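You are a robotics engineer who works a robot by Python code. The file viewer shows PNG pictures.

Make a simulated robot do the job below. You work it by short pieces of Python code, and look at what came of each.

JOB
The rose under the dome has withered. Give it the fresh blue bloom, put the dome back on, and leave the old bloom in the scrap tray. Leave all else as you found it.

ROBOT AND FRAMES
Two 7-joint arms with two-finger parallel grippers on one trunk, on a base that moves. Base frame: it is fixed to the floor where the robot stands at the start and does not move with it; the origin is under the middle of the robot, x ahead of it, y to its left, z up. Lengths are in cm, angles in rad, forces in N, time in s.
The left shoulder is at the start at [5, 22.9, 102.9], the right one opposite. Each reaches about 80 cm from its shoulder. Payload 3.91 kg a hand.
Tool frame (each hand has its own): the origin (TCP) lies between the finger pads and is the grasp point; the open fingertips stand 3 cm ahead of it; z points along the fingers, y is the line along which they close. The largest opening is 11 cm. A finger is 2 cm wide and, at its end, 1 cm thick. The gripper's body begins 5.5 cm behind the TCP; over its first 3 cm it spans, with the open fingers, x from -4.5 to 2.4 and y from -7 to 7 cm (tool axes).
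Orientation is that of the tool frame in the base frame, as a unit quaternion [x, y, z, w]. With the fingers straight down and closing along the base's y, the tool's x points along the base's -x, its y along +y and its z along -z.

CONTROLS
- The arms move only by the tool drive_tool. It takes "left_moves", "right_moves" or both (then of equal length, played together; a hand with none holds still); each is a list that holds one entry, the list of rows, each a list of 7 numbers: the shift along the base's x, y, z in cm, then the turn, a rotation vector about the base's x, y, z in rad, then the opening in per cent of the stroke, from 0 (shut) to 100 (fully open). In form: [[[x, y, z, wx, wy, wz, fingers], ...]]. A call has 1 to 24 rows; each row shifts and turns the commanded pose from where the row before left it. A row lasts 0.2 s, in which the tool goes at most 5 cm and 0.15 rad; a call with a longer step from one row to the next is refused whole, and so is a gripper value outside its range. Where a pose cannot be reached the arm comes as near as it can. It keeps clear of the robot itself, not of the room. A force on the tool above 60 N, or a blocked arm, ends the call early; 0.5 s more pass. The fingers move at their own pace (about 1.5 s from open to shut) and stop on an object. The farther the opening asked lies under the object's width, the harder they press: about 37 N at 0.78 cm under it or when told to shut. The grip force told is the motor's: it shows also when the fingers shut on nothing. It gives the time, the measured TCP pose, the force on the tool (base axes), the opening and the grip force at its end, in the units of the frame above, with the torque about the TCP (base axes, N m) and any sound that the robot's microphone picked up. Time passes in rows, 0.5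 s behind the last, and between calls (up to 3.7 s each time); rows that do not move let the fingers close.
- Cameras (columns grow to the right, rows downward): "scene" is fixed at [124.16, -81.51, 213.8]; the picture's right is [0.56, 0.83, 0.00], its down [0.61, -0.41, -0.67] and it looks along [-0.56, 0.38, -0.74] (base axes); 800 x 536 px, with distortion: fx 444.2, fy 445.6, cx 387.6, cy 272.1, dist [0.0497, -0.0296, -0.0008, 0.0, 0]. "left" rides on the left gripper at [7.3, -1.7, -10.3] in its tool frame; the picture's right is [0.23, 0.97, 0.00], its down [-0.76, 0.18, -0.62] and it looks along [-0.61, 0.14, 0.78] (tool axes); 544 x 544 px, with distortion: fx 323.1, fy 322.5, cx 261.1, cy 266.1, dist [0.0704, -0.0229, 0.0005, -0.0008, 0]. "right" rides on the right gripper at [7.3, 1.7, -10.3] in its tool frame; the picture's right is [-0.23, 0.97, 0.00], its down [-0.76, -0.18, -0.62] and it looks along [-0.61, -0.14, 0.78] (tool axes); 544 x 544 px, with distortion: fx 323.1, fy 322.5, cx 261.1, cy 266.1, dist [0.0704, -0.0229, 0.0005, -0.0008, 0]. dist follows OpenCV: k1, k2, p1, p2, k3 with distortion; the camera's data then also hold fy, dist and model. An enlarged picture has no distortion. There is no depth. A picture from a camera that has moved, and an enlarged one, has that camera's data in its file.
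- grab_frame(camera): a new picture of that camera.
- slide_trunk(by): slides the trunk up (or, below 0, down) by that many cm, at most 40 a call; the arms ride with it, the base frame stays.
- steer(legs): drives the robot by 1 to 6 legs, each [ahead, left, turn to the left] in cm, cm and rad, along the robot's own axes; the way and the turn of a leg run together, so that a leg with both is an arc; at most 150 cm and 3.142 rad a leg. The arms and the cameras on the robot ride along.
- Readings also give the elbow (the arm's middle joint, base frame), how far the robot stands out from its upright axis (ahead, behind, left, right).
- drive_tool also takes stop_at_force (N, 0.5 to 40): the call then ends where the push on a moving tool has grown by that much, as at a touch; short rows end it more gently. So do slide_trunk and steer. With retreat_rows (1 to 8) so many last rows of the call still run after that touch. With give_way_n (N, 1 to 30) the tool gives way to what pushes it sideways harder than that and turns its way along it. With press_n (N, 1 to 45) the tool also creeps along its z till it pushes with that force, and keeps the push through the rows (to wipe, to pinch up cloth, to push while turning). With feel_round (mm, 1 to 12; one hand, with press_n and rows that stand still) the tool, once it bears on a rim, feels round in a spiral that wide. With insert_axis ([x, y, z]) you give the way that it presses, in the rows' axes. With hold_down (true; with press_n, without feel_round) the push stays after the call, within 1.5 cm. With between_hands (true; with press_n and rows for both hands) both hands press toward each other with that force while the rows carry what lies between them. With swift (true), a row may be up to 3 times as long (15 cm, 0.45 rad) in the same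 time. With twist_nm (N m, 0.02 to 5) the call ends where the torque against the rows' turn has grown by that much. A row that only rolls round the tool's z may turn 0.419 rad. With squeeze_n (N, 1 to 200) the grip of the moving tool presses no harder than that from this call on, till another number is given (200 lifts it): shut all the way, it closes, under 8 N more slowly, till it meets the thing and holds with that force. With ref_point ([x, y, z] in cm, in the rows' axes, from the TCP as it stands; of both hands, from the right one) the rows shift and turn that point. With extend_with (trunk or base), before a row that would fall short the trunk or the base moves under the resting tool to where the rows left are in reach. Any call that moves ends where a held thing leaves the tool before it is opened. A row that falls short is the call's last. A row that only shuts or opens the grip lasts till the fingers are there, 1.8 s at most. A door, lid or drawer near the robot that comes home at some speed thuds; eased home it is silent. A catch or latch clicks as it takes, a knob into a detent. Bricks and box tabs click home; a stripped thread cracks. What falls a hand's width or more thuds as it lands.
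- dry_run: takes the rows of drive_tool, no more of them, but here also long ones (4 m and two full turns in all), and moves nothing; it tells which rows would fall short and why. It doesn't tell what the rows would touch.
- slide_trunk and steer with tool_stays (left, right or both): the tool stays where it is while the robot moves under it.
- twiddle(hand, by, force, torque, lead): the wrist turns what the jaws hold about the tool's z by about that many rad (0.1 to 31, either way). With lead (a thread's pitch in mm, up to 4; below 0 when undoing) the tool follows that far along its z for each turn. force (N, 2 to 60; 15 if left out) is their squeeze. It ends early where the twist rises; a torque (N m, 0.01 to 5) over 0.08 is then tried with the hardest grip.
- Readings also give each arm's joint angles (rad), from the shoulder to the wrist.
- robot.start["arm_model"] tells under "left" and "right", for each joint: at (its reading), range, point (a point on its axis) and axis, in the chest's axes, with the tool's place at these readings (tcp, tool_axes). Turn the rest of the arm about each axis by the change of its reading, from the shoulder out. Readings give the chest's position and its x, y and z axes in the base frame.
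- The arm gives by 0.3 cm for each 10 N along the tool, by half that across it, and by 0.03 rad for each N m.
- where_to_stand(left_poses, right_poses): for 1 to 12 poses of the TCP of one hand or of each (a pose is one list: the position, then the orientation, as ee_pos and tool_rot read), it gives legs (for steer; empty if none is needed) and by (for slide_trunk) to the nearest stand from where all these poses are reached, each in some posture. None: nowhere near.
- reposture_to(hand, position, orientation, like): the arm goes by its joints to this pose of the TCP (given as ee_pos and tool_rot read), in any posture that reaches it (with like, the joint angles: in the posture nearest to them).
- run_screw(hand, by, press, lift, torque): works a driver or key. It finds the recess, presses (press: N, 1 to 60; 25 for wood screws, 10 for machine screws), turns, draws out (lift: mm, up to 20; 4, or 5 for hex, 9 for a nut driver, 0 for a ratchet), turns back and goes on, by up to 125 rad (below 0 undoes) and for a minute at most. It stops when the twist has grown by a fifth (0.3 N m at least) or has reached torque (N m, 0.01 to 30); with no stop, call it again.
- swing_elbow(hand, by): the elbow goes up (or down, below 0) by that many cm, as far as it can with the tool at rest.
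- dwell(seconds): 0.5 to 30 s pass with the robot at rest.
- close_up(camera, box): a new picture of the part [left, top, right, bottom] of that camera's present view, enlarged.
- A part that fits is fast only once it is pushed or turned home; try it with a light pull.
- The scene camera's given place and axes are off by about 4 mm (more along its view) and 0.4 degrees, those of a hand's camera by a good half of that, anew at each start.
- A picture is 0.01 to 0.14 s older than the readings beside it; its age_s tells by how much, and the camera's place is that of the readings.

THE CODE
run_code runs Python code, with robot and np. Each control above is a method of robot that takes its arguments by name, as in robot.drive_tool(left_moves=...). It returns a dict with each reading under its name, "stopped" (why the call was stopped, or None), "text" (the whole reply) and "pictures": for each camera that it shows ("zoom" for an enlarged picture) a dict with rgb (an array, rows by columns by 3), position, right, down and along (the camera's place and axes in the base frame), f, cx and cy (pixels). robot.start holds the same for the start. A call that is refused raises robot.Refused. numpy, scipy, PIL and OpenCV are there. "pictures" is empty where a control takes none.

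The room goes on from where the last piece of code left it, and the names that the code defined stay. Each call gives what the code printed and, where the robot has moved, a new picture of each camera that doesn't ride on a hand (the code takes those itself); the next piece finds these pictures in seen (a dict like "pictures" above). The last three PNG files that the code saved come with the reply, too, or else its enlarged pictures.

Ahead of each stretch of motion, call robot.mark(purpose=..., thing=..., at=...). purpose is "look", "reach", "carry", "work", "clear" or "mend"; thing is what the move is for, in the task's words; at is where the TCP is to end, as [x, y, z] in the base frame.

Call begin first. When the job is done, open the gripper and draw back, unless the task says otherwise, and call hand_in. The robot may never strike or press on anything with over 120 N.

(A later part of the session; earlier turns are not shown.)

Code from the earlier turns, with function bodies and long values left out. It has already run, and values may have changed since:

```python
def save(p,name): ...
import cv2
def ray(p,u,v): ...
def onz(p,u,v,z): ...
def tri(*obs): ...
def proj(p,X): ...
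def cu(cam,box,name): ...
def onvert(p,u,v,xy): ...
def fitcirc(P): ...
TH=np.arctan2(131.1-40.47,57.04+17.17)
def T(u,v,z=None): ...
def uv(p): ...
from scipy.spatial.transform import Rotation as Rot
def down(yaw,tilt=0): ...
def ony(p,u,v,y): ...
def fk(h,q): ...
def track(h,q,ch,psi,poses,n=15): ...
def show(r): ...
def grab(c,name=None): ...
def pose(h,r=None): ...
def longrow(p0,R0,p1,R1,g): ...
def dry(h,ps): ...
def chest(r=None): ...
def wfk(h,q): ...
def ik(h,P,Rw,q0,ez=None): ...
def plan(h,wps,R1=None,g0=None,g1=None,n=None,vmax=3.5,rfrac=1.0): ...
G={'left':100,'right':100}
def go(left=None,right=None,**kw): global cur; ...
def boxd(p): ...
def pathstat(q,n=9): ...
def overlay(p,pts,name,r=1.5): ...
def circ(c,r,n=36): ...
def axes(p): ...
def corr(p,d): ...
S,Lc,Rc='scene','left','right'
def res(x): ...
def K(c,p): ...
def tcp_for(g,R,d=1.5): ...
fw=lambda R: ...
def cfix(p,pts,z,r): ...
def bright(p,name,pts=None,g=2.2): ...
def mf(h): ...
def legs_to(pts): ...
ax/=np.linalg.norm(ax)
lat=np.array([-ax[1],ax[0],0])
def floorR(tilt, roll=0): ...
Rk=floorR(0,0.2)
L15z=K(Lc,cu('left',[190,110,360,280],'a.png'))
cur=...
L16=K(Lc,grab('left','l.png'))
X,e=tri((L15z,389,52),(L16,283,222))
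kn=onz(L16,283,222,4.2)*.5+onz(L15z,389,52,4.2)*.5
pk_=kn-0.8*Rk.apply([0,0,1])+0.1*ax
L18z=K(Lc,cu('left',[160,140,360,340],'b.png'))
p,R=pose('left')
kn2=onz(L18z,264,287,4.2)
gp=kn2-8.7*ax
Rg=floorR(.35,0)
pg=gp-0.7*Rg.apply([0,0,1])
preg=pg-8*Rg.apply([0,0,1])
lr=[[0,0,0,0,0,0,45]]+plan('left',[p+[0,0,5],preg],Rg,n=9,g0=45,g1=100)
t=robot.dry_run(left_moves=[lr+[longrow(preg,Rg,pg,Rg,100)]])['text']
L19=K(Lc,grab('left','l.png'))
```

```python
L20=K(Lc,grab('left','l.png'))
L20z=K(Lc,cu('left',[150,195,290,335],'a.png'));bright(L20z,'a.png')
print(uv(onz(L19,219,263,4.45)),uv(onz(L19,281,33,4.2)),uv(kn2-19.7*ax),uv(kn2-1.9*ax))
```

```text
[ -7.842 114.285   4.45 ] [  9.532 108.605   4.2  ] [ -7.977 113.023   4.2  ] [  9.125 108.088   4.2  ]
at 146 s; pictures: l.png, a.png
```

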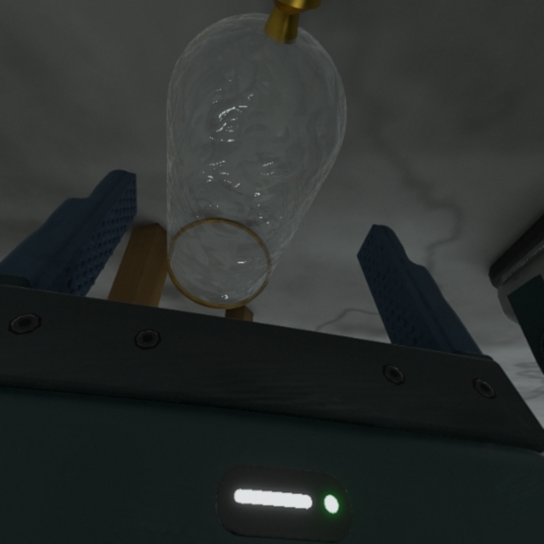

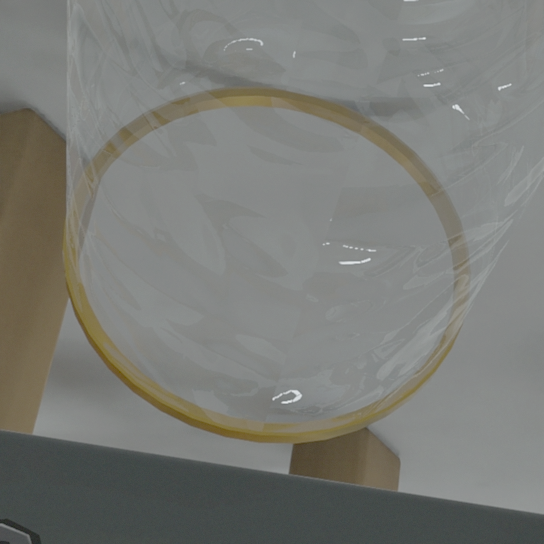

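```python
r0=onz(L19,219,263,4.45);n0=onz(L19,281,33,4.2)
ax=n0-r0;ax[2]=0;ax/=np.linalg.norm(ax);AY=np.arctan2(ax[1],ax[0]);lat=np.array([-ax[1],ax[0],0])
gp=n0-7.2*ax;gp[2]=4.3;Rg=floorR(.35,0);pg=gp-0.7*Rg.apply([0,0,1])
lr=plan('left',[pg-5*Rg.apply([0,0,1]),pg],Rg,n=10,rfrac=.5)
t=robot.dry_run(left_moves=[lr])['text'];print(t,uv(pg))
robot.mark(purpose='mend',thing='dome',at=[float(x) for x in pg])
if 'every row' in t: go(left=lr,stop_at_force=6)
L21=K(Lc,grab('left','l.png'))
overlay(L21,[gp+ax*s_ for s_ in (-2,0,2,4,7.2)]+[gp+ax*s_+4.2*(np.cos(a_)*lat+np.sin(a_)*np.array([0,0,1])) for s_ in (0,) for a_ in np.linspace(0,2*np.pi,30)],'a.png')
```

```text
every row is in reach [  2.917 110.767   4.958]
stopped None t 150.1
left pos [-43.46 129.42   4.85] uv [  2.829 110.793   4.85 ] F [ 1.  -0.6 -0.5] M [0.01 0.01 0.01] w 10.74 gf 0.0 
   elbow uv [ 13.202 107.99   52.56 ] q [ 0.182  0.637 -2.073  0.757  1.468 -0.222 -2.794] rot [ 0.945  0.276 -0.169  0.051]
right pos [ 17.6  112.85  70.57] uv [28.692 53.052 70.57 ] F [ 0.6 -0.4  0.3] M [ 0.04 -0.02 -0.02] w 6.82 gf 0.0 
   elbow uv [16.23  25.465 94.48 ] q [ 2.285  0.686 -1.831  2.396 -1.4    1.37  -1.429] rot [-0.325  0.929  0.06   0.167]
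base [-14.91, 100.06, 0.731] chest [-14.68, 99.87, 78.22] [-1.801 69.805 78.22 ]
["left joints allow a turn about the tool's z of: [0.175, -6.109]", 'stops so far: 1']
at 150 s; pictures: scene, l.png, a.png
```

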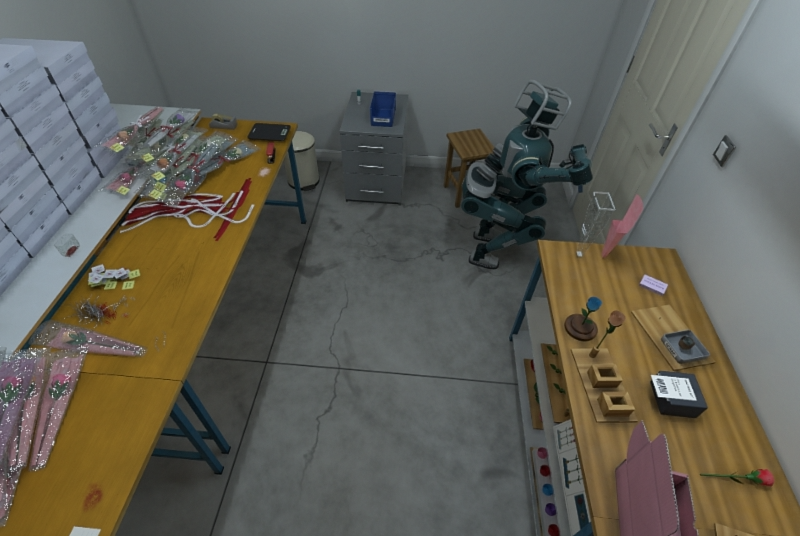

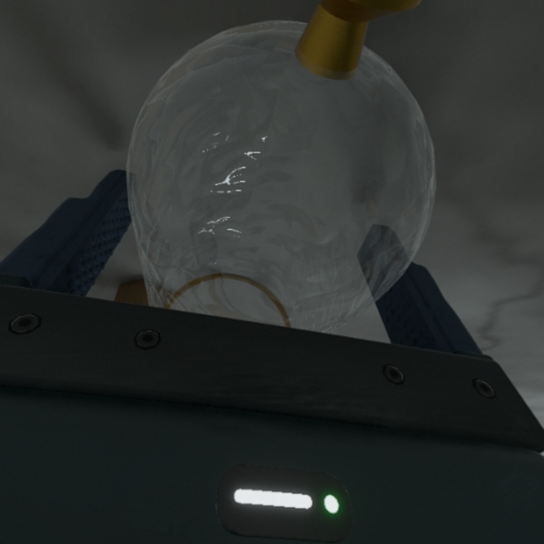

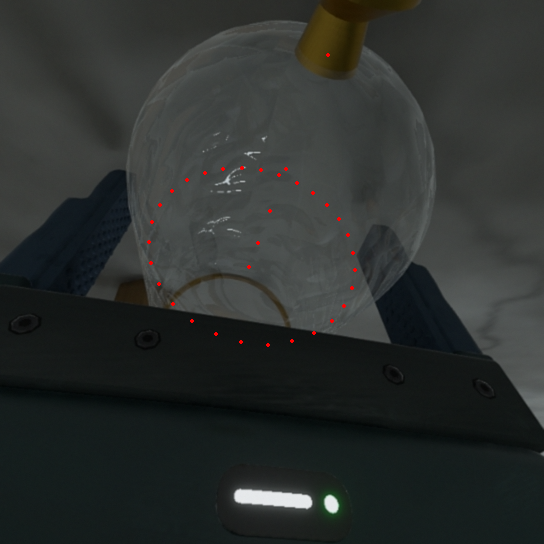

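```python
go(left=[[0,0,0,0,0,0,0]],squeeze_n=24)
PD=pose('left')
L22=K(Lc,grab('left','a.png'))
if 7.5<cur['left_grip_width']<9.2:
    robot.mark(purpose='mend',thing='dome',at=[float(x) for x in PD[0]+[0,0,4]])
    go(left=plan('left',[PD[0]+[0,0,4]+ax*1.0],n=7)+[[0,0,0,0,0,0,0]]*3);print(mf('left'))
    L23=K(Lc,grab('left','b.png'))
```

```text
stopped None t 151.2
left pos [-43.47 129.59   4.94] uv [  2.954 110.909   4.94 ] F [-0.6 -1.   0.1] M [-0.05  0.    0.  ] w 8.65 gf 21.5 
   elbow uv [ 13.202 107.99   52.56 ] q [ 0.182  0.637 -2.072  0.756  1.473 -0.223 -2.801] rot [ 0.945  0.276 -0.169  0.05 ]
right pos [ 17.61 112.85  70.58] uv [28.698 53.045 70.58 ] F [-0.1 -0.5  0.2] M [0.01 0.02 0.02] w 6.82 gf 0.0 
   elbow uv [16.23  25.465 94.48 ] q [ 2.285  0.686 -1.831  2.396 -1.4    1.37  -1.429] rot [-0.325  0.929  0.06   0.167]
base [-14.91, 100.06, 0.731] chest [-14.68, 99.87, 78.22] [-1.801 69.805 78.22 ]
["left joints allow a turn about the tool's z of: [0.175, -6.109]", 'stops so far: 1']
stopped None t 153.3
left pos [-42.46 130.12   8.95] uv [  4.004 110.463   8.95 ] F [-0.1 -0.1 -2.2] M [0.03 0.02 0.01] w 8.65 gf 21.4 
   elbow uv [ 15.102 112.157  56.08 ] q [ 0.267  0.815 -2.049  1.089  0.965 -0.321 -2.347] rot [ 0.945  0.276 -0.169  0.05 ]
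right pos [ 17.6  112.85  70.58] uv [28.692 53.052 70.58 ] F [ 0.4 -0.2  1.2] M [-0.02 -0.01  0.01] w 6.82 gf 0.0 
   elbow uv [16.23  25.465 94.48 ] q [ 2.285  0.686 -1.831  2.396 -1.4    1.37  -1.429] rot [-0.325  0.929  0.06   0.167]
base [-14.91, 100.06, 0.731] chest [-14.69, 99.87, 78.22] [-1.808 69.812 78.22 ]
["left joints allow a turn about the tool's z of: [1.222, -6.283]", 'stops so far: 1']
[ 0.1  -0.24 -1.17]
at 153 s; pictures: scene, a.png, b.png
```

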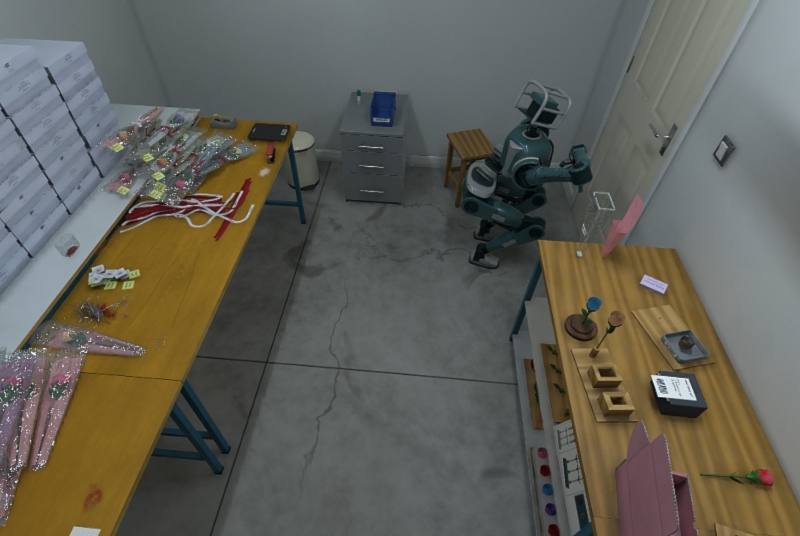

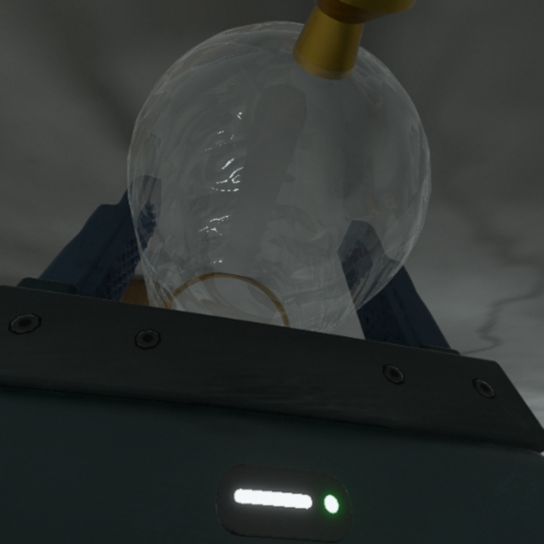

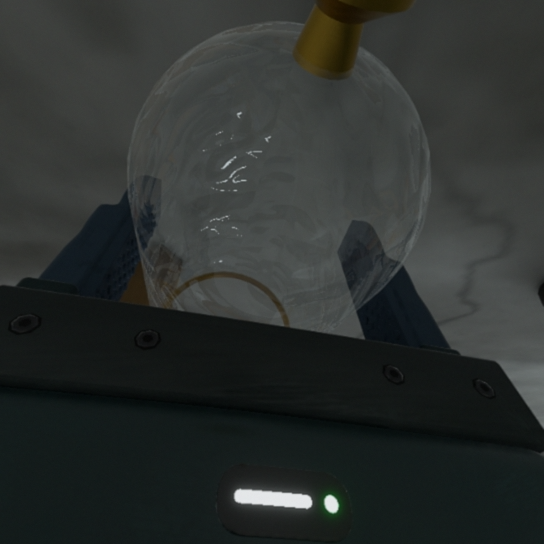

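```python
p,R=pose('left')
dT=PD[1].inv().apply(ax-[0,0,.006]);dT/=np.linalg.norm(dT)
def upright(R,yaw):
    d=R.apply(dT);w=np.cross(d,[0,0,1]);R2=Rot.from_rotvec(w/max(np.linalg.norm(w),1e-9)*np.arccos(np.clip(d[2],-1,1)))*R
    f=fw(R2);return Rot.from_euler('z',yaw-np.arctan2(f[1],f[0]))*R2
c_,Rz=chest();hd=cur['robot x, y, heading'][2]
ptr=c_+Rz.apply([43,17,-9]);Rtr=upright(R,hd-.6)
w1=p+ax*14+[0,0,8];w2=c_+Rz.apply([42,34,-35])
for o in track('left',cur['left_joint angles'],c_,hd,[(w1,Rot.from_rotvec((Rtr*R.inv()).as_rotvec()*.2)*R),(w2,Rot.from_rotvec((Rtr*R.inv()).as_rotvec()*.65)*R),(ptr,Rtr)],6): print(o)
lr=plan('left',[w1,w2,ptr],Rtr,n=40)
print(np.linalg.norm(np.array(lr)[:,:3],axis=1).max())
l2=[[float(x) for x in (np.array(lr[i])+np.array(lr[i+1]))] for i in range(0,40,2)]
t=robot.dry_run(left_moves=[l2])['text'];print(t)
# one flowing call: even speed with soft ends
A=np.cumsum(np.r_[np.zeros((1,7)),np.array(lr)],0);sl=np.r_[0,np.cumsum(np.linalg.norm(np.array(lr)[:,:3],axis=1))]
w8=np.minimum(np.minimum(np.arange(1,25)-.4,np.arange(24,0,-1)-.4),5.);si=np.r_[0,np.cumsum(w8/w8.sum())]*sl[-1]
lr=np.diff(np.stack([np.interp(si,sl,A[:,k]) for k in range(7)],1),axis=0).tolist();print(np.linalg.norm(np.array(lr)[:,:3],axis=1).max(),np.linalg.norm(np.array(lr)[:,3:6],axis=1).max())
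robot.mark(purpose='mend',thing='dome',at=[float(x) for x in ptr])
if 'every row' in t:
    go(left=lr)
    L24=K(Lc,grab('left','b.png'))
```

```text
(array([ 0.414,  1.115, -1.839,  1.545,  0.588, -0.404, -2.234]), np.float64(0.0010555898527658267), array([ 16.399, 117.477,  63.939]), array([ 18.47 , 106.825,  35.9  ]))
(array([ 0.96 ,  1.425, -1.608,  1.938,  1.109, -0.34 , -2.86 ]), np.float64(0.008784485802926368), array([ 16.49 , 120.893,  74.442]), array([ 35.844, 104.78 ,  58.019]))
(array([ 1.164,  1.367, -1.254,  2.475,  0.552, -0.603, -2.152]), np.float64(0.0023140932917068567), array([ 18.855, 120.113,  75.569]), array([30.257, 92.294, 75.703]))
3.1945141915383735
every row is in reach
4.438938992571096 0.08481651625918782
stopped None t 158.5
left pos [  5.85 141.19  69.27] uv [43.175 80.098 69.27 ] F [ 0.2  0.  -1.3] M [0. 0. 0.] w 8.65 gf 20.8 
   elbow uv [ 18.721 120.381  75.66 ] q [ 1.211  1.374 -1.314  2.48   0.527 -0.597 -2.129] rot [ 0.818  0.052  0.572 -0.039]
right pos [ 17.61 112.84  70.56] uv [28.691 53.038 70.56 ] F [ 0.5  0.3 -0.7] M [ 0.    0.01 -0.04] w 6.82 gf 0.0 
   elbow uv [16.159 25.678 94.77 ] q [ 2.283  0.684 -1.834  2.398 -1.405  1.367 -1.426] rot [-0.325  0.929  0.06   0.167]
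base [-14.91, 100.06, 0.731] chest [-14.68, 99.85, 78.29] [-1.817 69.792 78.29 ]
["left joints allow a turn about the tool's z of: [0.873, -6.109]", 'stops so far: 1']
at 158 s; pictures: scene, b.png
```

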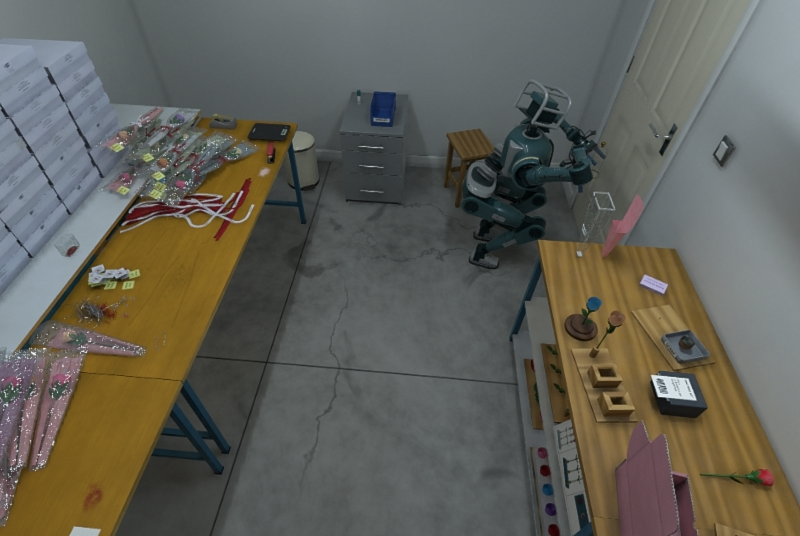

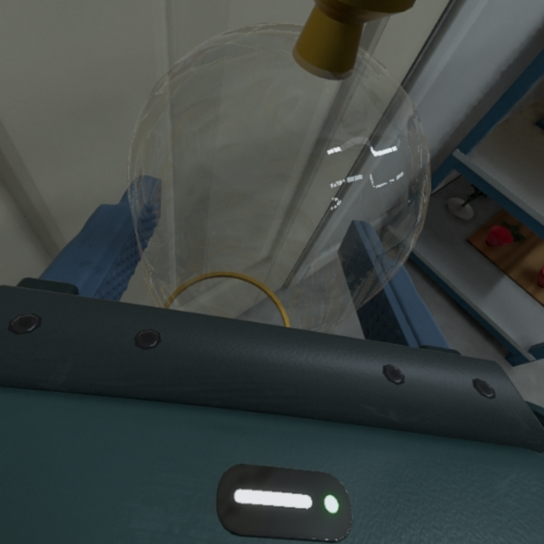

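```python
robot.mark(purpose='carry',thing='dome',at=[82.2,33.15,89.5])
cur=robot.slide_trunk(by=39);show(cur)
if not cur['stopped']:
    lg=legs_to([(-44,35,TH),(-44,-33,TH),(-36,-46,TH)]);print(lg)
    cur=robot.steer(legs=lg);show(cur)
L25=K(Lc,grab('left','b.png'))
R32=K(Rc,grab('right','r.png'))
S27=K(S,cu('scene',[530,220,660,350],'c.png'))
```

```text
stopped None t 163.6
left pos [  5.86 141.18 108.05] uv [ 43.174  80.084 108.05 ] F [ 0.2  0.5 -1.9] M [0.01 0.   0.01] w 8.65 gf 21.1 
   elbow uv [ 18.575 119.912 115.18 ] q [ 1.206  1.372 -1.312  2.48   0.522 -0.595 -2.129] rot [ 0.818  0.051  0.572 -0.039]
right pos [ 17.6  112.95 109.54] uv [ 28.769  53.116 109.54 ] F [0.9 0.3 0.3] M [-0.03 -0.02  0.  ] w 6.82 gf 0.0 
   elbow uv [ 16.368  25.707 133.41 ] q [ 2.281  0.684 -1.836  2.398 -1.407  1.367 -1.426] rot [-0.325  0.929  0.06   0.167]
base [-14.91, 100.06, 0.731] chest [-14.65, 99.93, 117.48] [ -1.736  69.819 117.48 ]
['stops so far: 1']
[[-39.41954111667525, -38.276538929848684, 0.15368238996360162], [1.6008075558058606e-15, -68.00000000000001, 0.0], [8.0, -13.000000000000005, 0.0]]
stopped None t 175.1
left pos [ 67.77  44.32 108.32] uv [  7.454 -29.181 108.32 ] F [-0.3  0.4 -1.1] M [ 0.01  0.   -0.02] w 8.65 gf 20.8 
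   elbow uv [-23.05    6.368 115.08 ] q [ 1.208  1.374 -1.312  2.482  0.525 -0.597 -2.129] rot [ 0.81   0.116  0.568 -0.085]
right pos [ 84.    18.18 109.57] uv [ -2.489 -58.299 109.57 ] F [0.6 0.7 0.5] M [ 0.   -0.02 -0.01] w 6.82 gf 0.0 
   elbow uv [-10.356 -87.346 133.74 ] q [ 2.283  0.684 -1.833  2.396 -1.403  1.367 -1.428] rot [-0.397  0.901  0.073  0.162]
base [54.34, 0.66, 0.891] chest [54.09, 0.35, 117.3] [-35.233 -46.453 117.3  ]
['stops so far: 1']
at 175 s; pictures: scene, b.png, r.png, c.png
```

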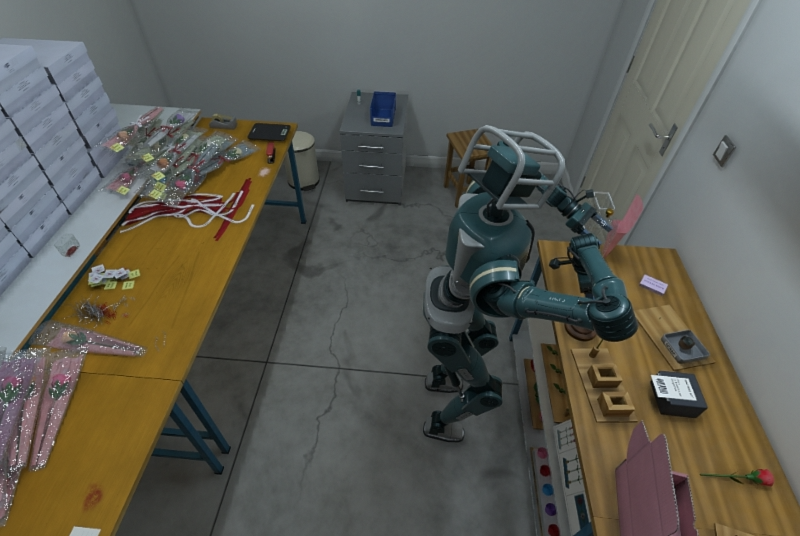

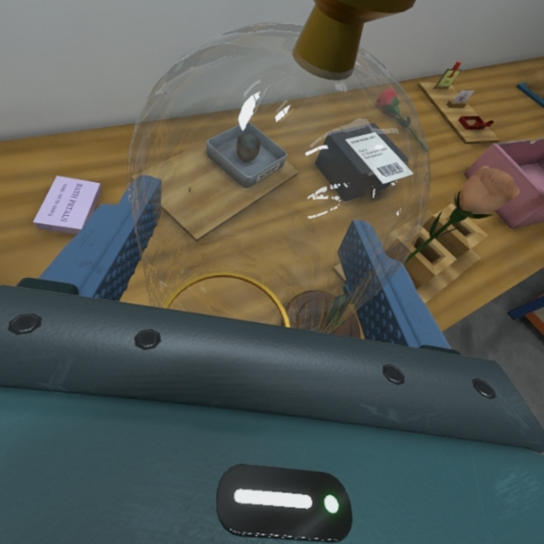

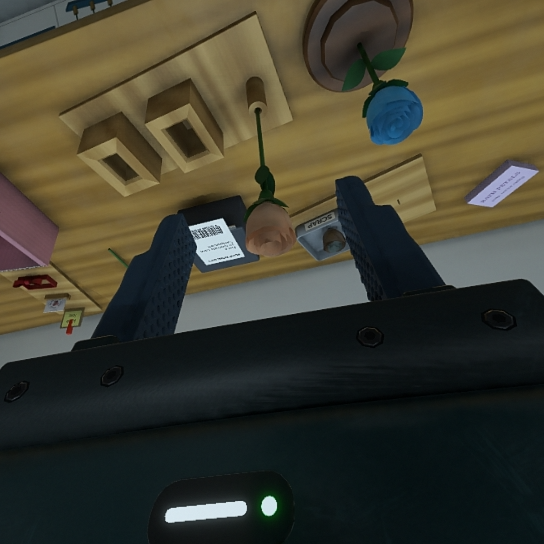

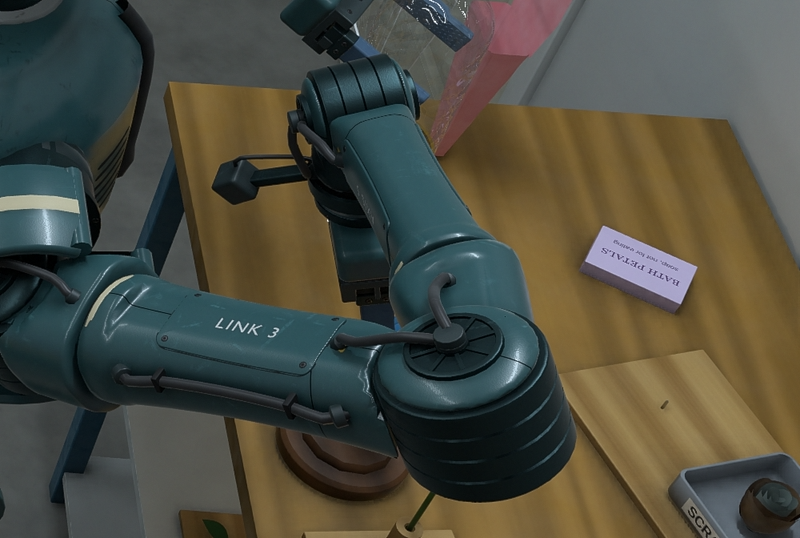

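```python
L25z=K(Lc,cu('left',[155,230,305,380],'a.png'))
R32z=K(Rc,cu('right',[290,0,440,150],'b.png'));bright(R32z,'b.png',circ([82.21,33.17,79.1],3.7)+circ([82.21,33.17,78.1],5.45)+[[82.21,33.17,z] for z in np.arange(79.1,93,1)])
def goldpts(p,step=1):
    h=cv2.cvtColor(np.array(p['rgb']).astype(np.uint8),cv2.COLOR_RGB2HSV);return h
print(onz(R32,360,46,79.1),onz(R32,397,118,92.7))
ringT0=PD[1].inv().apply(np.array([r0[0],r0[1],4.45])-PD[0]);print(ringT0,dT)
```

```text
[82.184 33.203 79.1  ] [81.718 32.344 92.7  ]
[-10.438   0.147   4.384] [ 0.94  -0.    -0.341]
at 175 s; pictures: a.png, b.png
```

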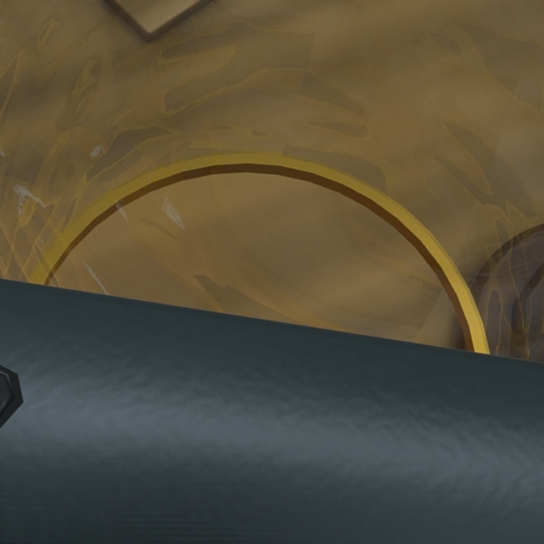

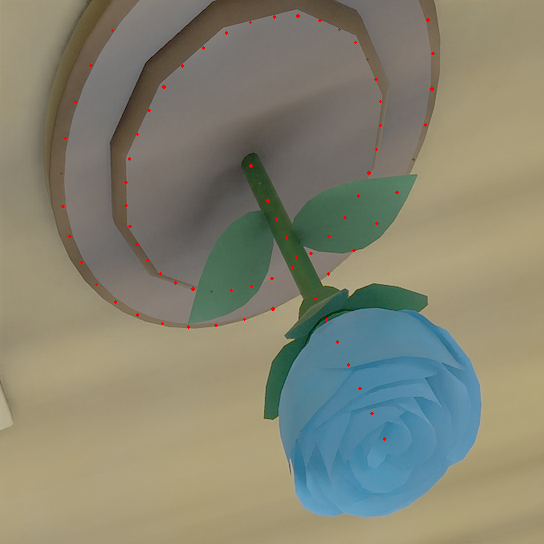

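```python
BX=np.array([82.2,33.17])
p,R=pose('left');Rpl=upright(R,TH-.95)
ringT=np.array([-10.44,0.05,4.38])
pover=np.array([*BX,96.0])-Rpl.apply(ringT)
Rv=down(TH+.8,.72);pv=T(-3,-65,86)
rr=plan('right',[T(-3,-65,100),pv],Rv,n=16)+[[0,0,0,0,0,0,G['right']]]*6
lr=[[0,0,0,0,0,0,0]]*6+plan('left',[pover+[0,0,1.5]+T(0,3,0)-T(0,0,0),pover],Rpl,n=16)
t=robot.dry_run(left_moves=[lr+[[0,0,-18,0,0,0,0]]],right_moves=[rr+[[0,0,0,0,0,0,60]]])['text'];print(t,uv(pover))
c_,Rz=chest()
for o in track('right',cur['right_joint angles'],c_,cur['robot x, y, heading'][2],[(T(-3,-65,100),down(TH+.35,.5)),(pv,Rv)],6): print(o)
robot.mark(purpose='carry',thing='dome',at=[float(x) for x in pover-[0,0,17.7]])
if 'every row' in t:
    go(left=lr,right=rr)
    L26=K(Lc,cu('left',[130,200,330,400],'a.png'))
    R33=K(Rc,grab('right','r.png'))
    S28=K(S,cu('scene',[545,245,650,350],'c.png'))
```

```text
right hand would fall short: row 4, 5, 6, 7, 8, 9, 10, 11, 12, 13, 14, 15, 16, 17, 18, 19, 20, 21, 22, 23 (row 4: joint 4 at its end (1 is at the shoulder); short by 0.4 cm and 0.017 rad; another posture of the arm reaches the last pose; with extend_with the robot looks for a place from which the rows are in reach) [  7.686 -46.931 107.308]
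(array([ 2.125,  1.082, -2.174,  2.513, -1.914,  1.079, -1.991]), np.float64(3.083066246535683), array([-15.713, -95.829, 124.763]), array([ -7.462, -67.944, 117.136]))
(array([ 1.405,  1.315, -2.195,  2.414, -2.862,  0.544, -2.216]), np.float64(0.027376767359025132), array([-20.801, -98.841, 114.588]), array([-11.699, -73.995, 100.317]))
at 175 s; pictures: scene
```

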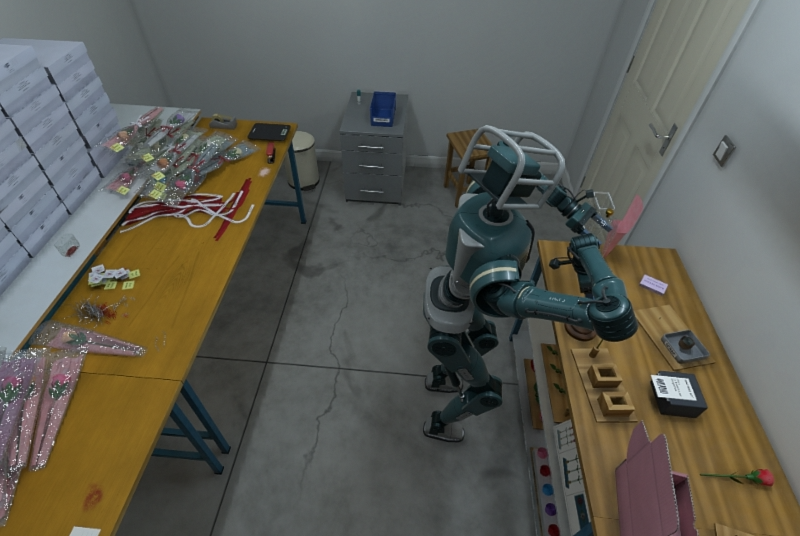

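```python
ok=False
for (pu,pv_,pz,yw,tl) in [(-3,-65,86,.8,.7),(-2,-66,86,.95,.65),(-2,-64,85,.8,.6)]:
    Rv=down(TH+yw,tl);pv=T(pu,pv_,pz)
    rr=plan('right',[T(0,-61,103),T(-1,-64,91),pv],Rv,n=16)+[[0,0,0,0,0,0,G['right']] for _ in range(8)]
    W=np.array(rr)[:,3:6].sum(0);e=np.r_[np.zeros(6),np.diff((lambda t:3*t**2-2*t**3)(np.linspace(0,1,13))),np.zeros(6)]
    for i,r_ in enumerate(rr): r_[3:6]=[float(x) for x in W*e[i]]
    lr=[[0,0,0,0,0,0,0]]*9+plan('left',[pover+[0,0,1.5]+T(0,3,0)-T(0,0,0),pover],Rpl,n=15)
    t=robot.dry_run(left_moves=[lr],right_moves=[rr])['text'];print(t)
    if 'every row' in t: ok=True;break
if ok:
    go(left=lr,right=rr)
    L26=K(Lc,cu('left',[130,200,330,400],'a.png'))
    R33=K(Rc,grab('right','r.png'))
    S28=K(S,cu('scene',[545,245,650,350],'c.png'))
```

```text
every row is in reach
stopped None t 180.8
left pos [ 81.85  33.34 107.15] uv [  7.879 -47.031 107.15 ] F [ 0.3  0.2 -0.7] M [-0.01  0.02 -0.01] w 8.65 gf 21.3 
   elbow uv [ -7.825  -3.008 111.03 ] q [ 1.279  0.78  -1.403  2.272  0.565 -0.674 -2.255] rot [ 0.819 -0.029  0.573  0.019]
right pos [88.77 13.6  86.12] uv [ -3.01  -64.891  86.12 ] F [-0.1 -0.2 -0.3] M [-0.02 -0.03  0.03] w 6.82 gf 0.0 
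   elbow uv [-21.269 -98.88  113.8  ] q [ 1.264  1.323 -2.032  2.417 -2.773  0.579 -2.313] rot [ 0.701 -0.626 -0.257 -0.225]
base [54.39, 0.66, 0.89] chest [54.16, 0.32, 117.35] [-35.212 -46.526 117.35 ]
["left joints allow a turn about the tool's z of: [2.443, -4.538]", "right joints allow a turn about the tool's z of: [6.283, -0.698]", 'stops so far: 1']
at 181 s; pictures: scene, a.png, r.png, c.png
```

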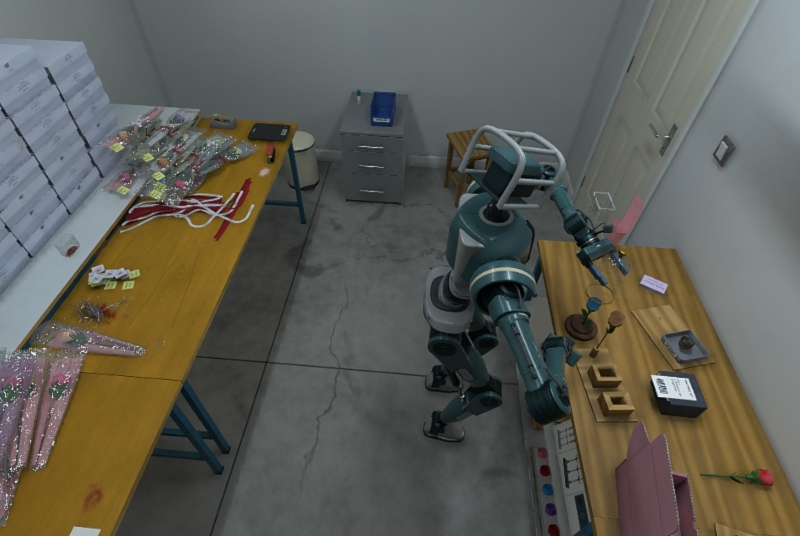

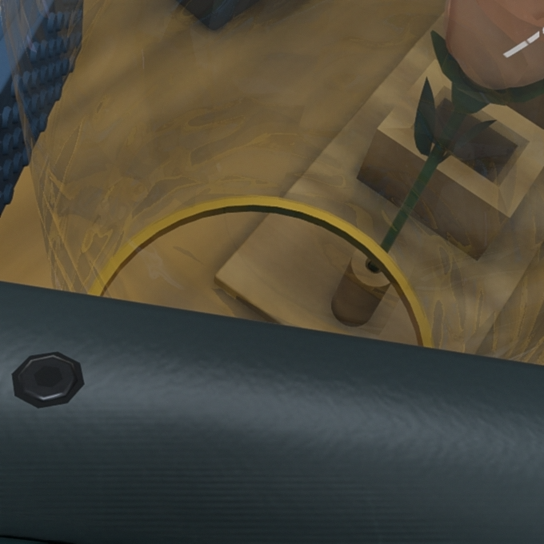

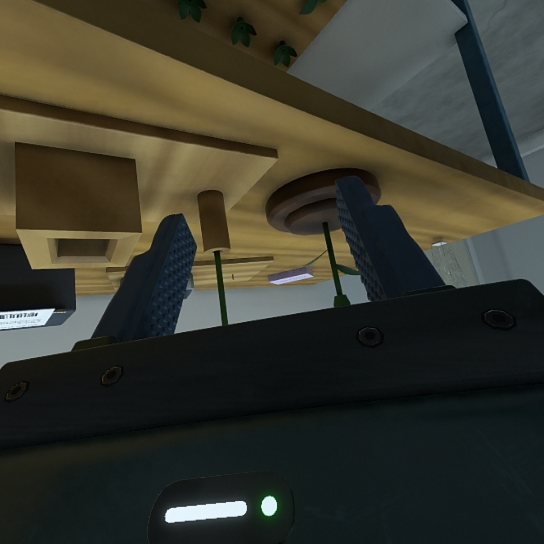

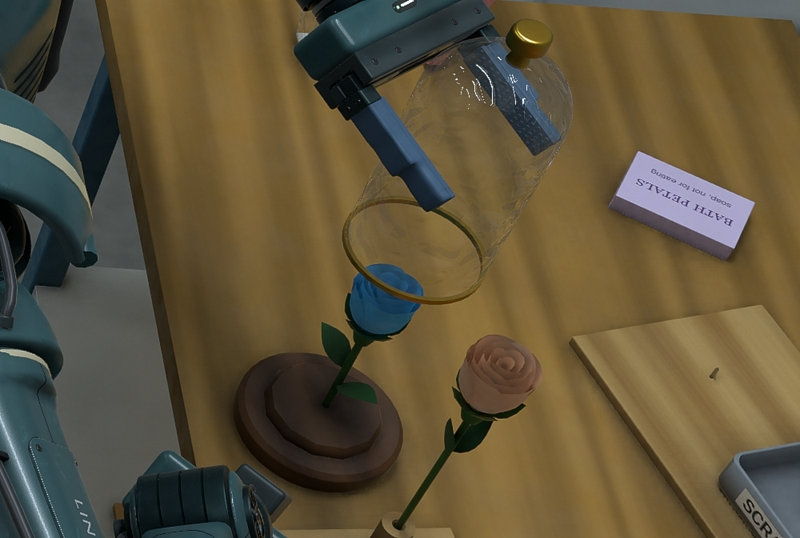

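```python
p,R=pose('left');rcn=p+R.apply(ringT);print(rcn,R.apply(dT))
print('ring',onvert(S28,414.5,251,BX),'knob',onvert(S28,532,32,BX),'stem foot',onvert(S28,327,404,BX))
arc=[(45,268),(85,217),(150,176),(245,158),(330,177),(400,219),(452,280),(480,345)]
p25,R25=None,None
rp=[(95,288),(125,246),(175,215),(245,201),(310,215),(365,243),(405,288),(427,342)]
for z in (95.5,96,96.5): print(z,fitcirc([onz(L26,u,v,z) for u,v in rp])[:2],cfix(L26,rp,z,4.4),onz(S28,414.5,251,z))
for z in (113.5,114,114.5): print('neck',z,onz(L25,326,57,z)[:2]*0+onz(K(Lc,grab('left')),326,57,z)[:2],onz(S28,518,60,z))
overlay(S28,circ(rcn,4.4)+[rcn+[0,0,z] for z in (0,18,20.3)],'a.png')
overlay(L26,circ(rcn+[0,0,.2],4.4,72),'b.png')
```

```text
[82.383 33.277 95.841] [ 0.001 -0.002  1.   ]
ring (array([82.474, 33.268, 96.568]), np.float64(0.2905919304049117)) knob (array([ 82.338,  33.219, 116.928]), np.float64(0.14623094385573215)) stem foot (array([82.293, 33.204, 79.248]), np.float64(0.09937261462942626))
95.5 (array([82.681, 32.978]), np.float64(4.714912729650267)) (array([89.06 , 32.609]), np.float64(2.546418593362377)) [82.098 34.315 95.5  ]
96 (array([82.502, 33.025]), np.float64(4.609382438397503)) (array([88.871, 32.658]), np.float64(2.49218517659623)) [82.274 33.825 96.   ]
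96.5 (array([82.324, 33.072]), np.float64(4.503852147145994)) (array([88.679, 32.706]), np.float64(2.4356773714136892)) [82.45  33.335 96.5  ]
neck 113.5 [84.33  32.435] [ 81.951  34.493 113.5  ]
neck 114 [83.221 32.738] [ 82.159  33.914 114.   ]
neck 114.5 [82.112 33.042] [ 82.367  33.335 114.5  ]
at 181 s; pictures: a.png, b.png
```

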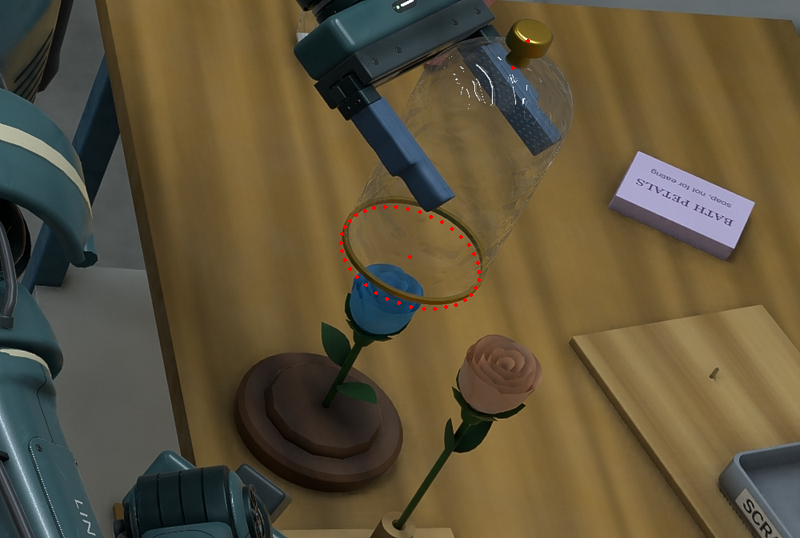

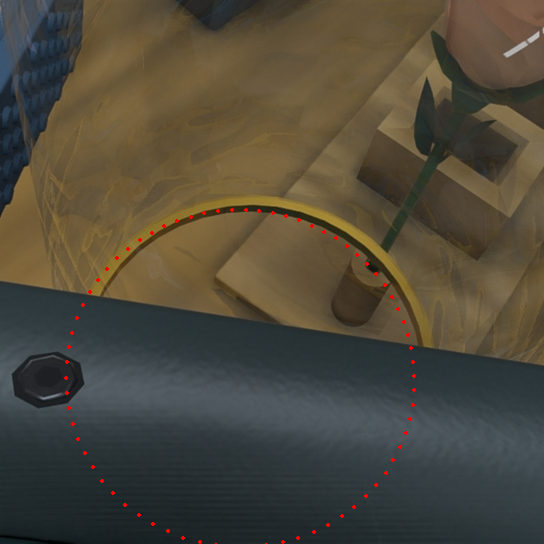

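```python
lr=plan('left',[p+[-.15,0,-2],p+[-.15,0,-16]],R,n=16)
go(left=lr,stop_at_force=4)
L27=K(Lc,cu('left',[130,200,330,400],'a.png'))
R34=K(Rc,cu('right',[245,140,405,300],'r.png'));bright(R34,'r.png')
S29=K(S,cu('scene',[558,302,606,346],'c.png'))
```

```text
stopped None t 187.8
left pos [81.73 33.2  91.22] uv [  7.694 -47.027  91.22 ] F [ 0.2  0.5 -1.3] M [ 0.04 -0.03 -0.01] w 8.65 gf 21.2 
   elbow uv [-12.309  -4.146 100.88 ] q [ 0.829  0.737 -1.433  2.051  0.059 -0.435 -2.21 ] rot [ 0.819 -0.028  0.572  0.019]
right pos [88.78 13.6  86.12] uv [ -3.004 -64.899  86.12 ] F [0.3 0.  0. ] M [-0.01 -0.03  0.  ] w 6.82 gf 0.1 
   elbow uv [-21.269 -98.88  113.8  ] q [ 1.264  1.323 -2.033  2.417 -2.773  0.579 -2.313] rot [ 0.701 -0.626 -0.257 -0.225]
base [54.39, 0.66, 0.89] chest [54.16, 0.32, 117.35] [-35.212 -46.526 117.35 ]
["left joints allow a turn about the tool's z of: [2.269, -3.84]", 'stops so far: 1']
at 188 s; pictures: scene, a.png, r.png, c.png
```

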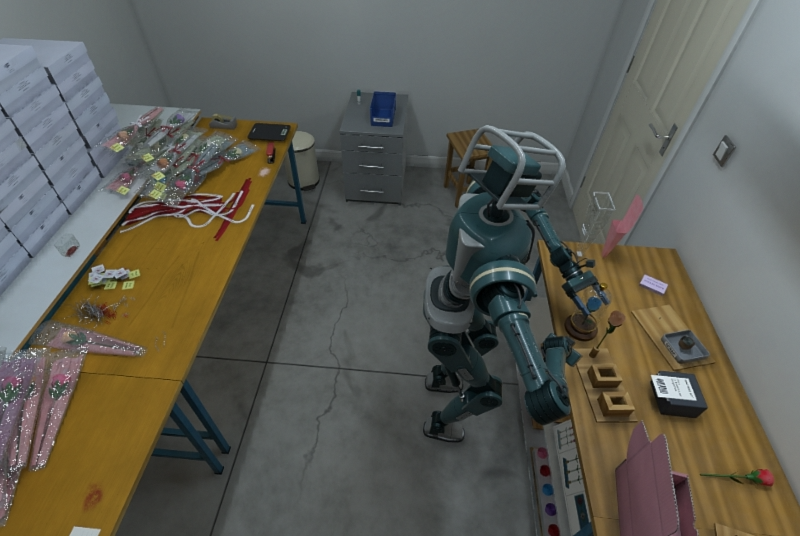

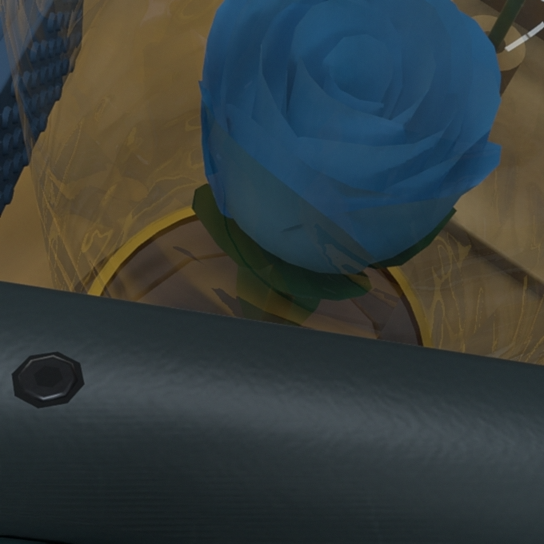

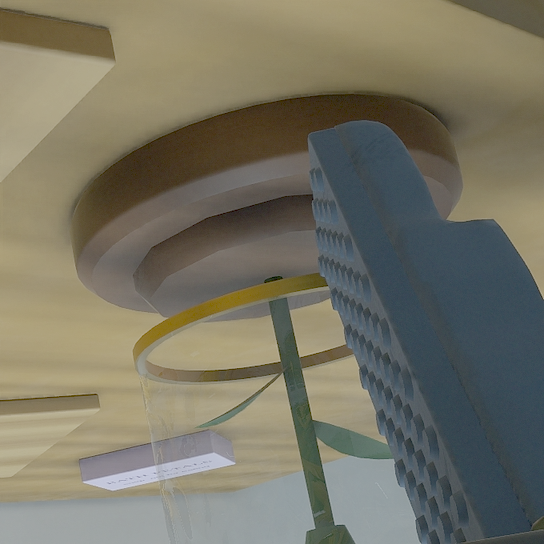

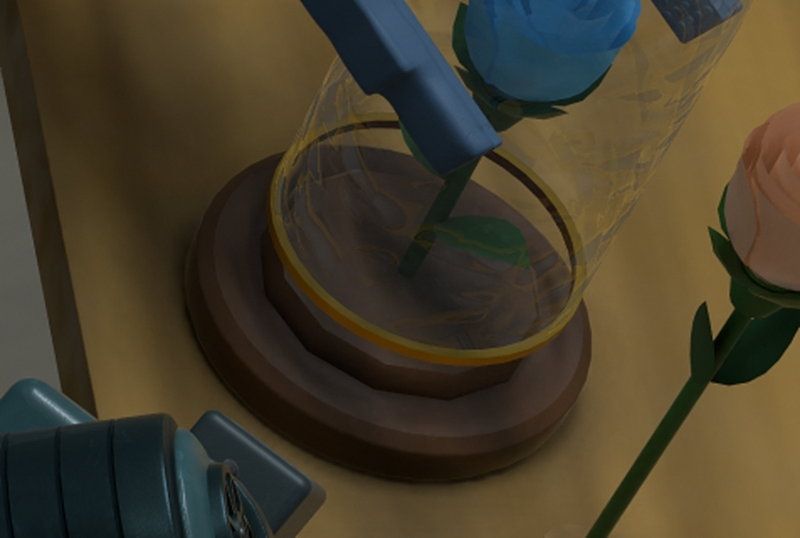

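```python
foot,e=tri((R34,274,279),(S29,407,269));print('foot',foot,e)
rs=[(274,205),(295,148),(345,121),(390,116),(505,150),(560,205),(580,270),(555,325),(470,354),(380,333),(305,278)]
for z in (80.4,80.6,80.8): print(z,fitcirc([onz(S29,u,v,z) for u,v in rs])[:2],fitcirc([onz(L27,u,v,z) for u,v in rp])[:2])
fR=onz(R34,274,279,79.15);print(fR)
fR=onvert(R34,274,279,BX)[0];print(fR)
bright(R34,'a.png',circ(fR,3.75,48)+circ(fR+[0,0,1.55],4.5,60)+[fR+[0,0,z] for z in range(8)])
fS=onz(S29,407,269,79.15);print(fS)
overlay(S29,circ(fS,3.75,48)+circ(fS+[0,0,1.55],4.4,60),'b.png')
overlay(L27,circ([*BX,79.15],3.75,48)+circ([*BX,80.7],4.4,60)+[[*BX,92.5]],'c.png')
```

```text
foot [82.047 33.614 78.67 ] [0.01, 0.01]
80.4 (array([82.011, 33.721]), np.float64(4.431137426862524)) (array([82.16 , 33.179]), np.float64(4.498171198248877))
80.6 (array([82.074, 33.548]), np.float64(4.424479093802474)) (array([82.088, 33.198]), np.float64(4.455953304518581))
80.8 (array([82.136, 33.375]), np.float64(4.417820760742019)) (array([82.017, 33.217]), np.float64(4.413735410788544))
[82.336 32.126 79.15 ]
[82.13  33.156 78.818]
[82.203 33.205 79.15 ]
at 188 s; pictures: a.png, b.png, c.png
```

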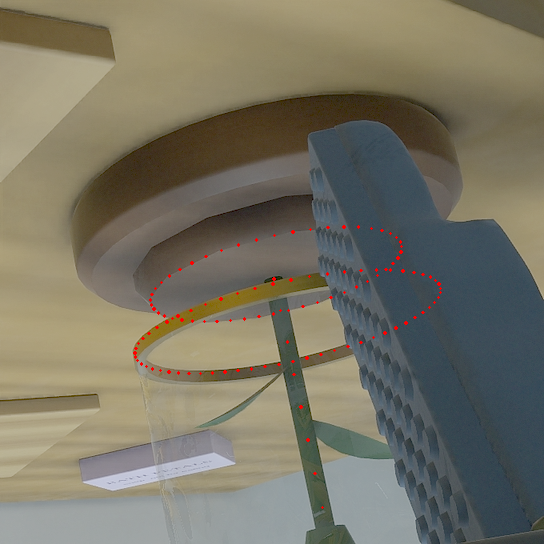

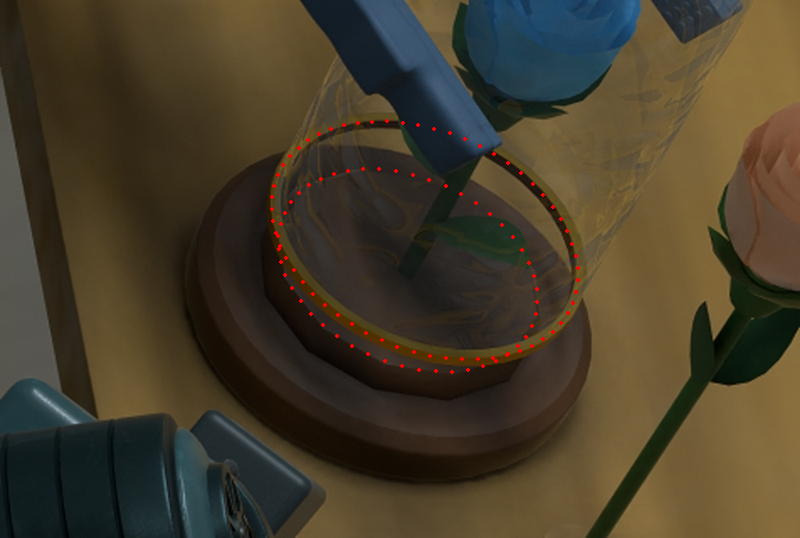

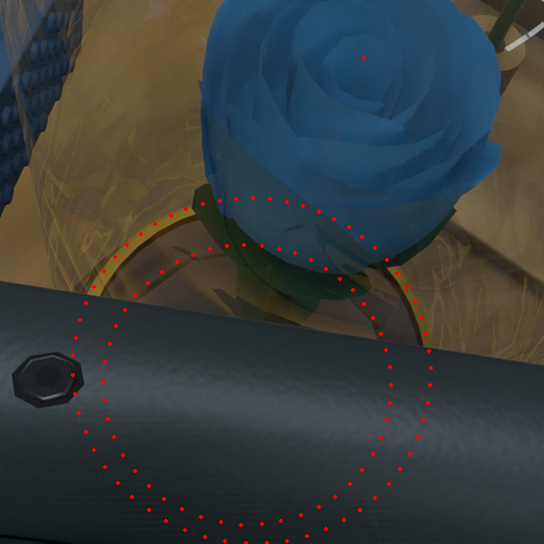

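```python
go(left=[[.04,-.025,-.25,0,0,0,0],[.04,-.025,-.4,0,0,0,0],[0,0,-.35,0,0,0,0],[0,0,-.3,0,0,0,0]]+[[0,0,-.2,0,0,0,0]]*3+[[0,0,-.12,0,0,0,0]]*10,stop_at_force=5)
R35=K(Rc,cu('right',[245,140,405,300],'r.png'));bright(R35,'r.png')
S30=K(S,cu('scene',[560,305,600,345],'c.png'))
L28=K(Lc,grab('left','a.png'))
```

```text
stopped stopped in row 15 (left hand): the force on the tool changed by as much as was asked; the commanded pose now lies on the row's line, as far along as the tool got t 191.2
left pos [81.85 33.18 88.72] uv [  7.755 -47.132  88.72 ] F [ 0.1 -0.2  0.3] M [-0.06 -0.06  0.03] w 8.65 gf 20.9 
   elbow uv [-12.832  -4.769  99.83 ] q [ 0.766  0.714 -1.419  1.99  -0.005 -0.387 -2.201] rot [ 0.819 -0.028  0.573  0.019]
right pos [88.76 13.59 86.11] uv [ -3.024 -64.89   86.11 ] F [-0.5 -0.4 -0.1] M [ 0.   -0.01  0.01] w 6.82 gf 0.1 
   elbow uv [-21.269 -98.88  113.8  ] q [ 1.264  1.323 -2.033  2.417 -2.773  0.579 -2.313] rot [ 0.701 -0.626 -0.257 -0.225]
base [54.39, 0.66, 0.89] chest [54.16, 0.32, 117.34] [-35.212 -46.526 117.34 ]
["left joints allow a turn about the tool's z of: [2.269, -4.014]", 'stops so far: 1', "stopped in row 15 (left hand): the force on the tool changed by as much as was asked; the commanded pose now lies on the row's line, as far along as the tool got"]
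at 191 s; pictures: scene, r.png, c.png, a.png
```

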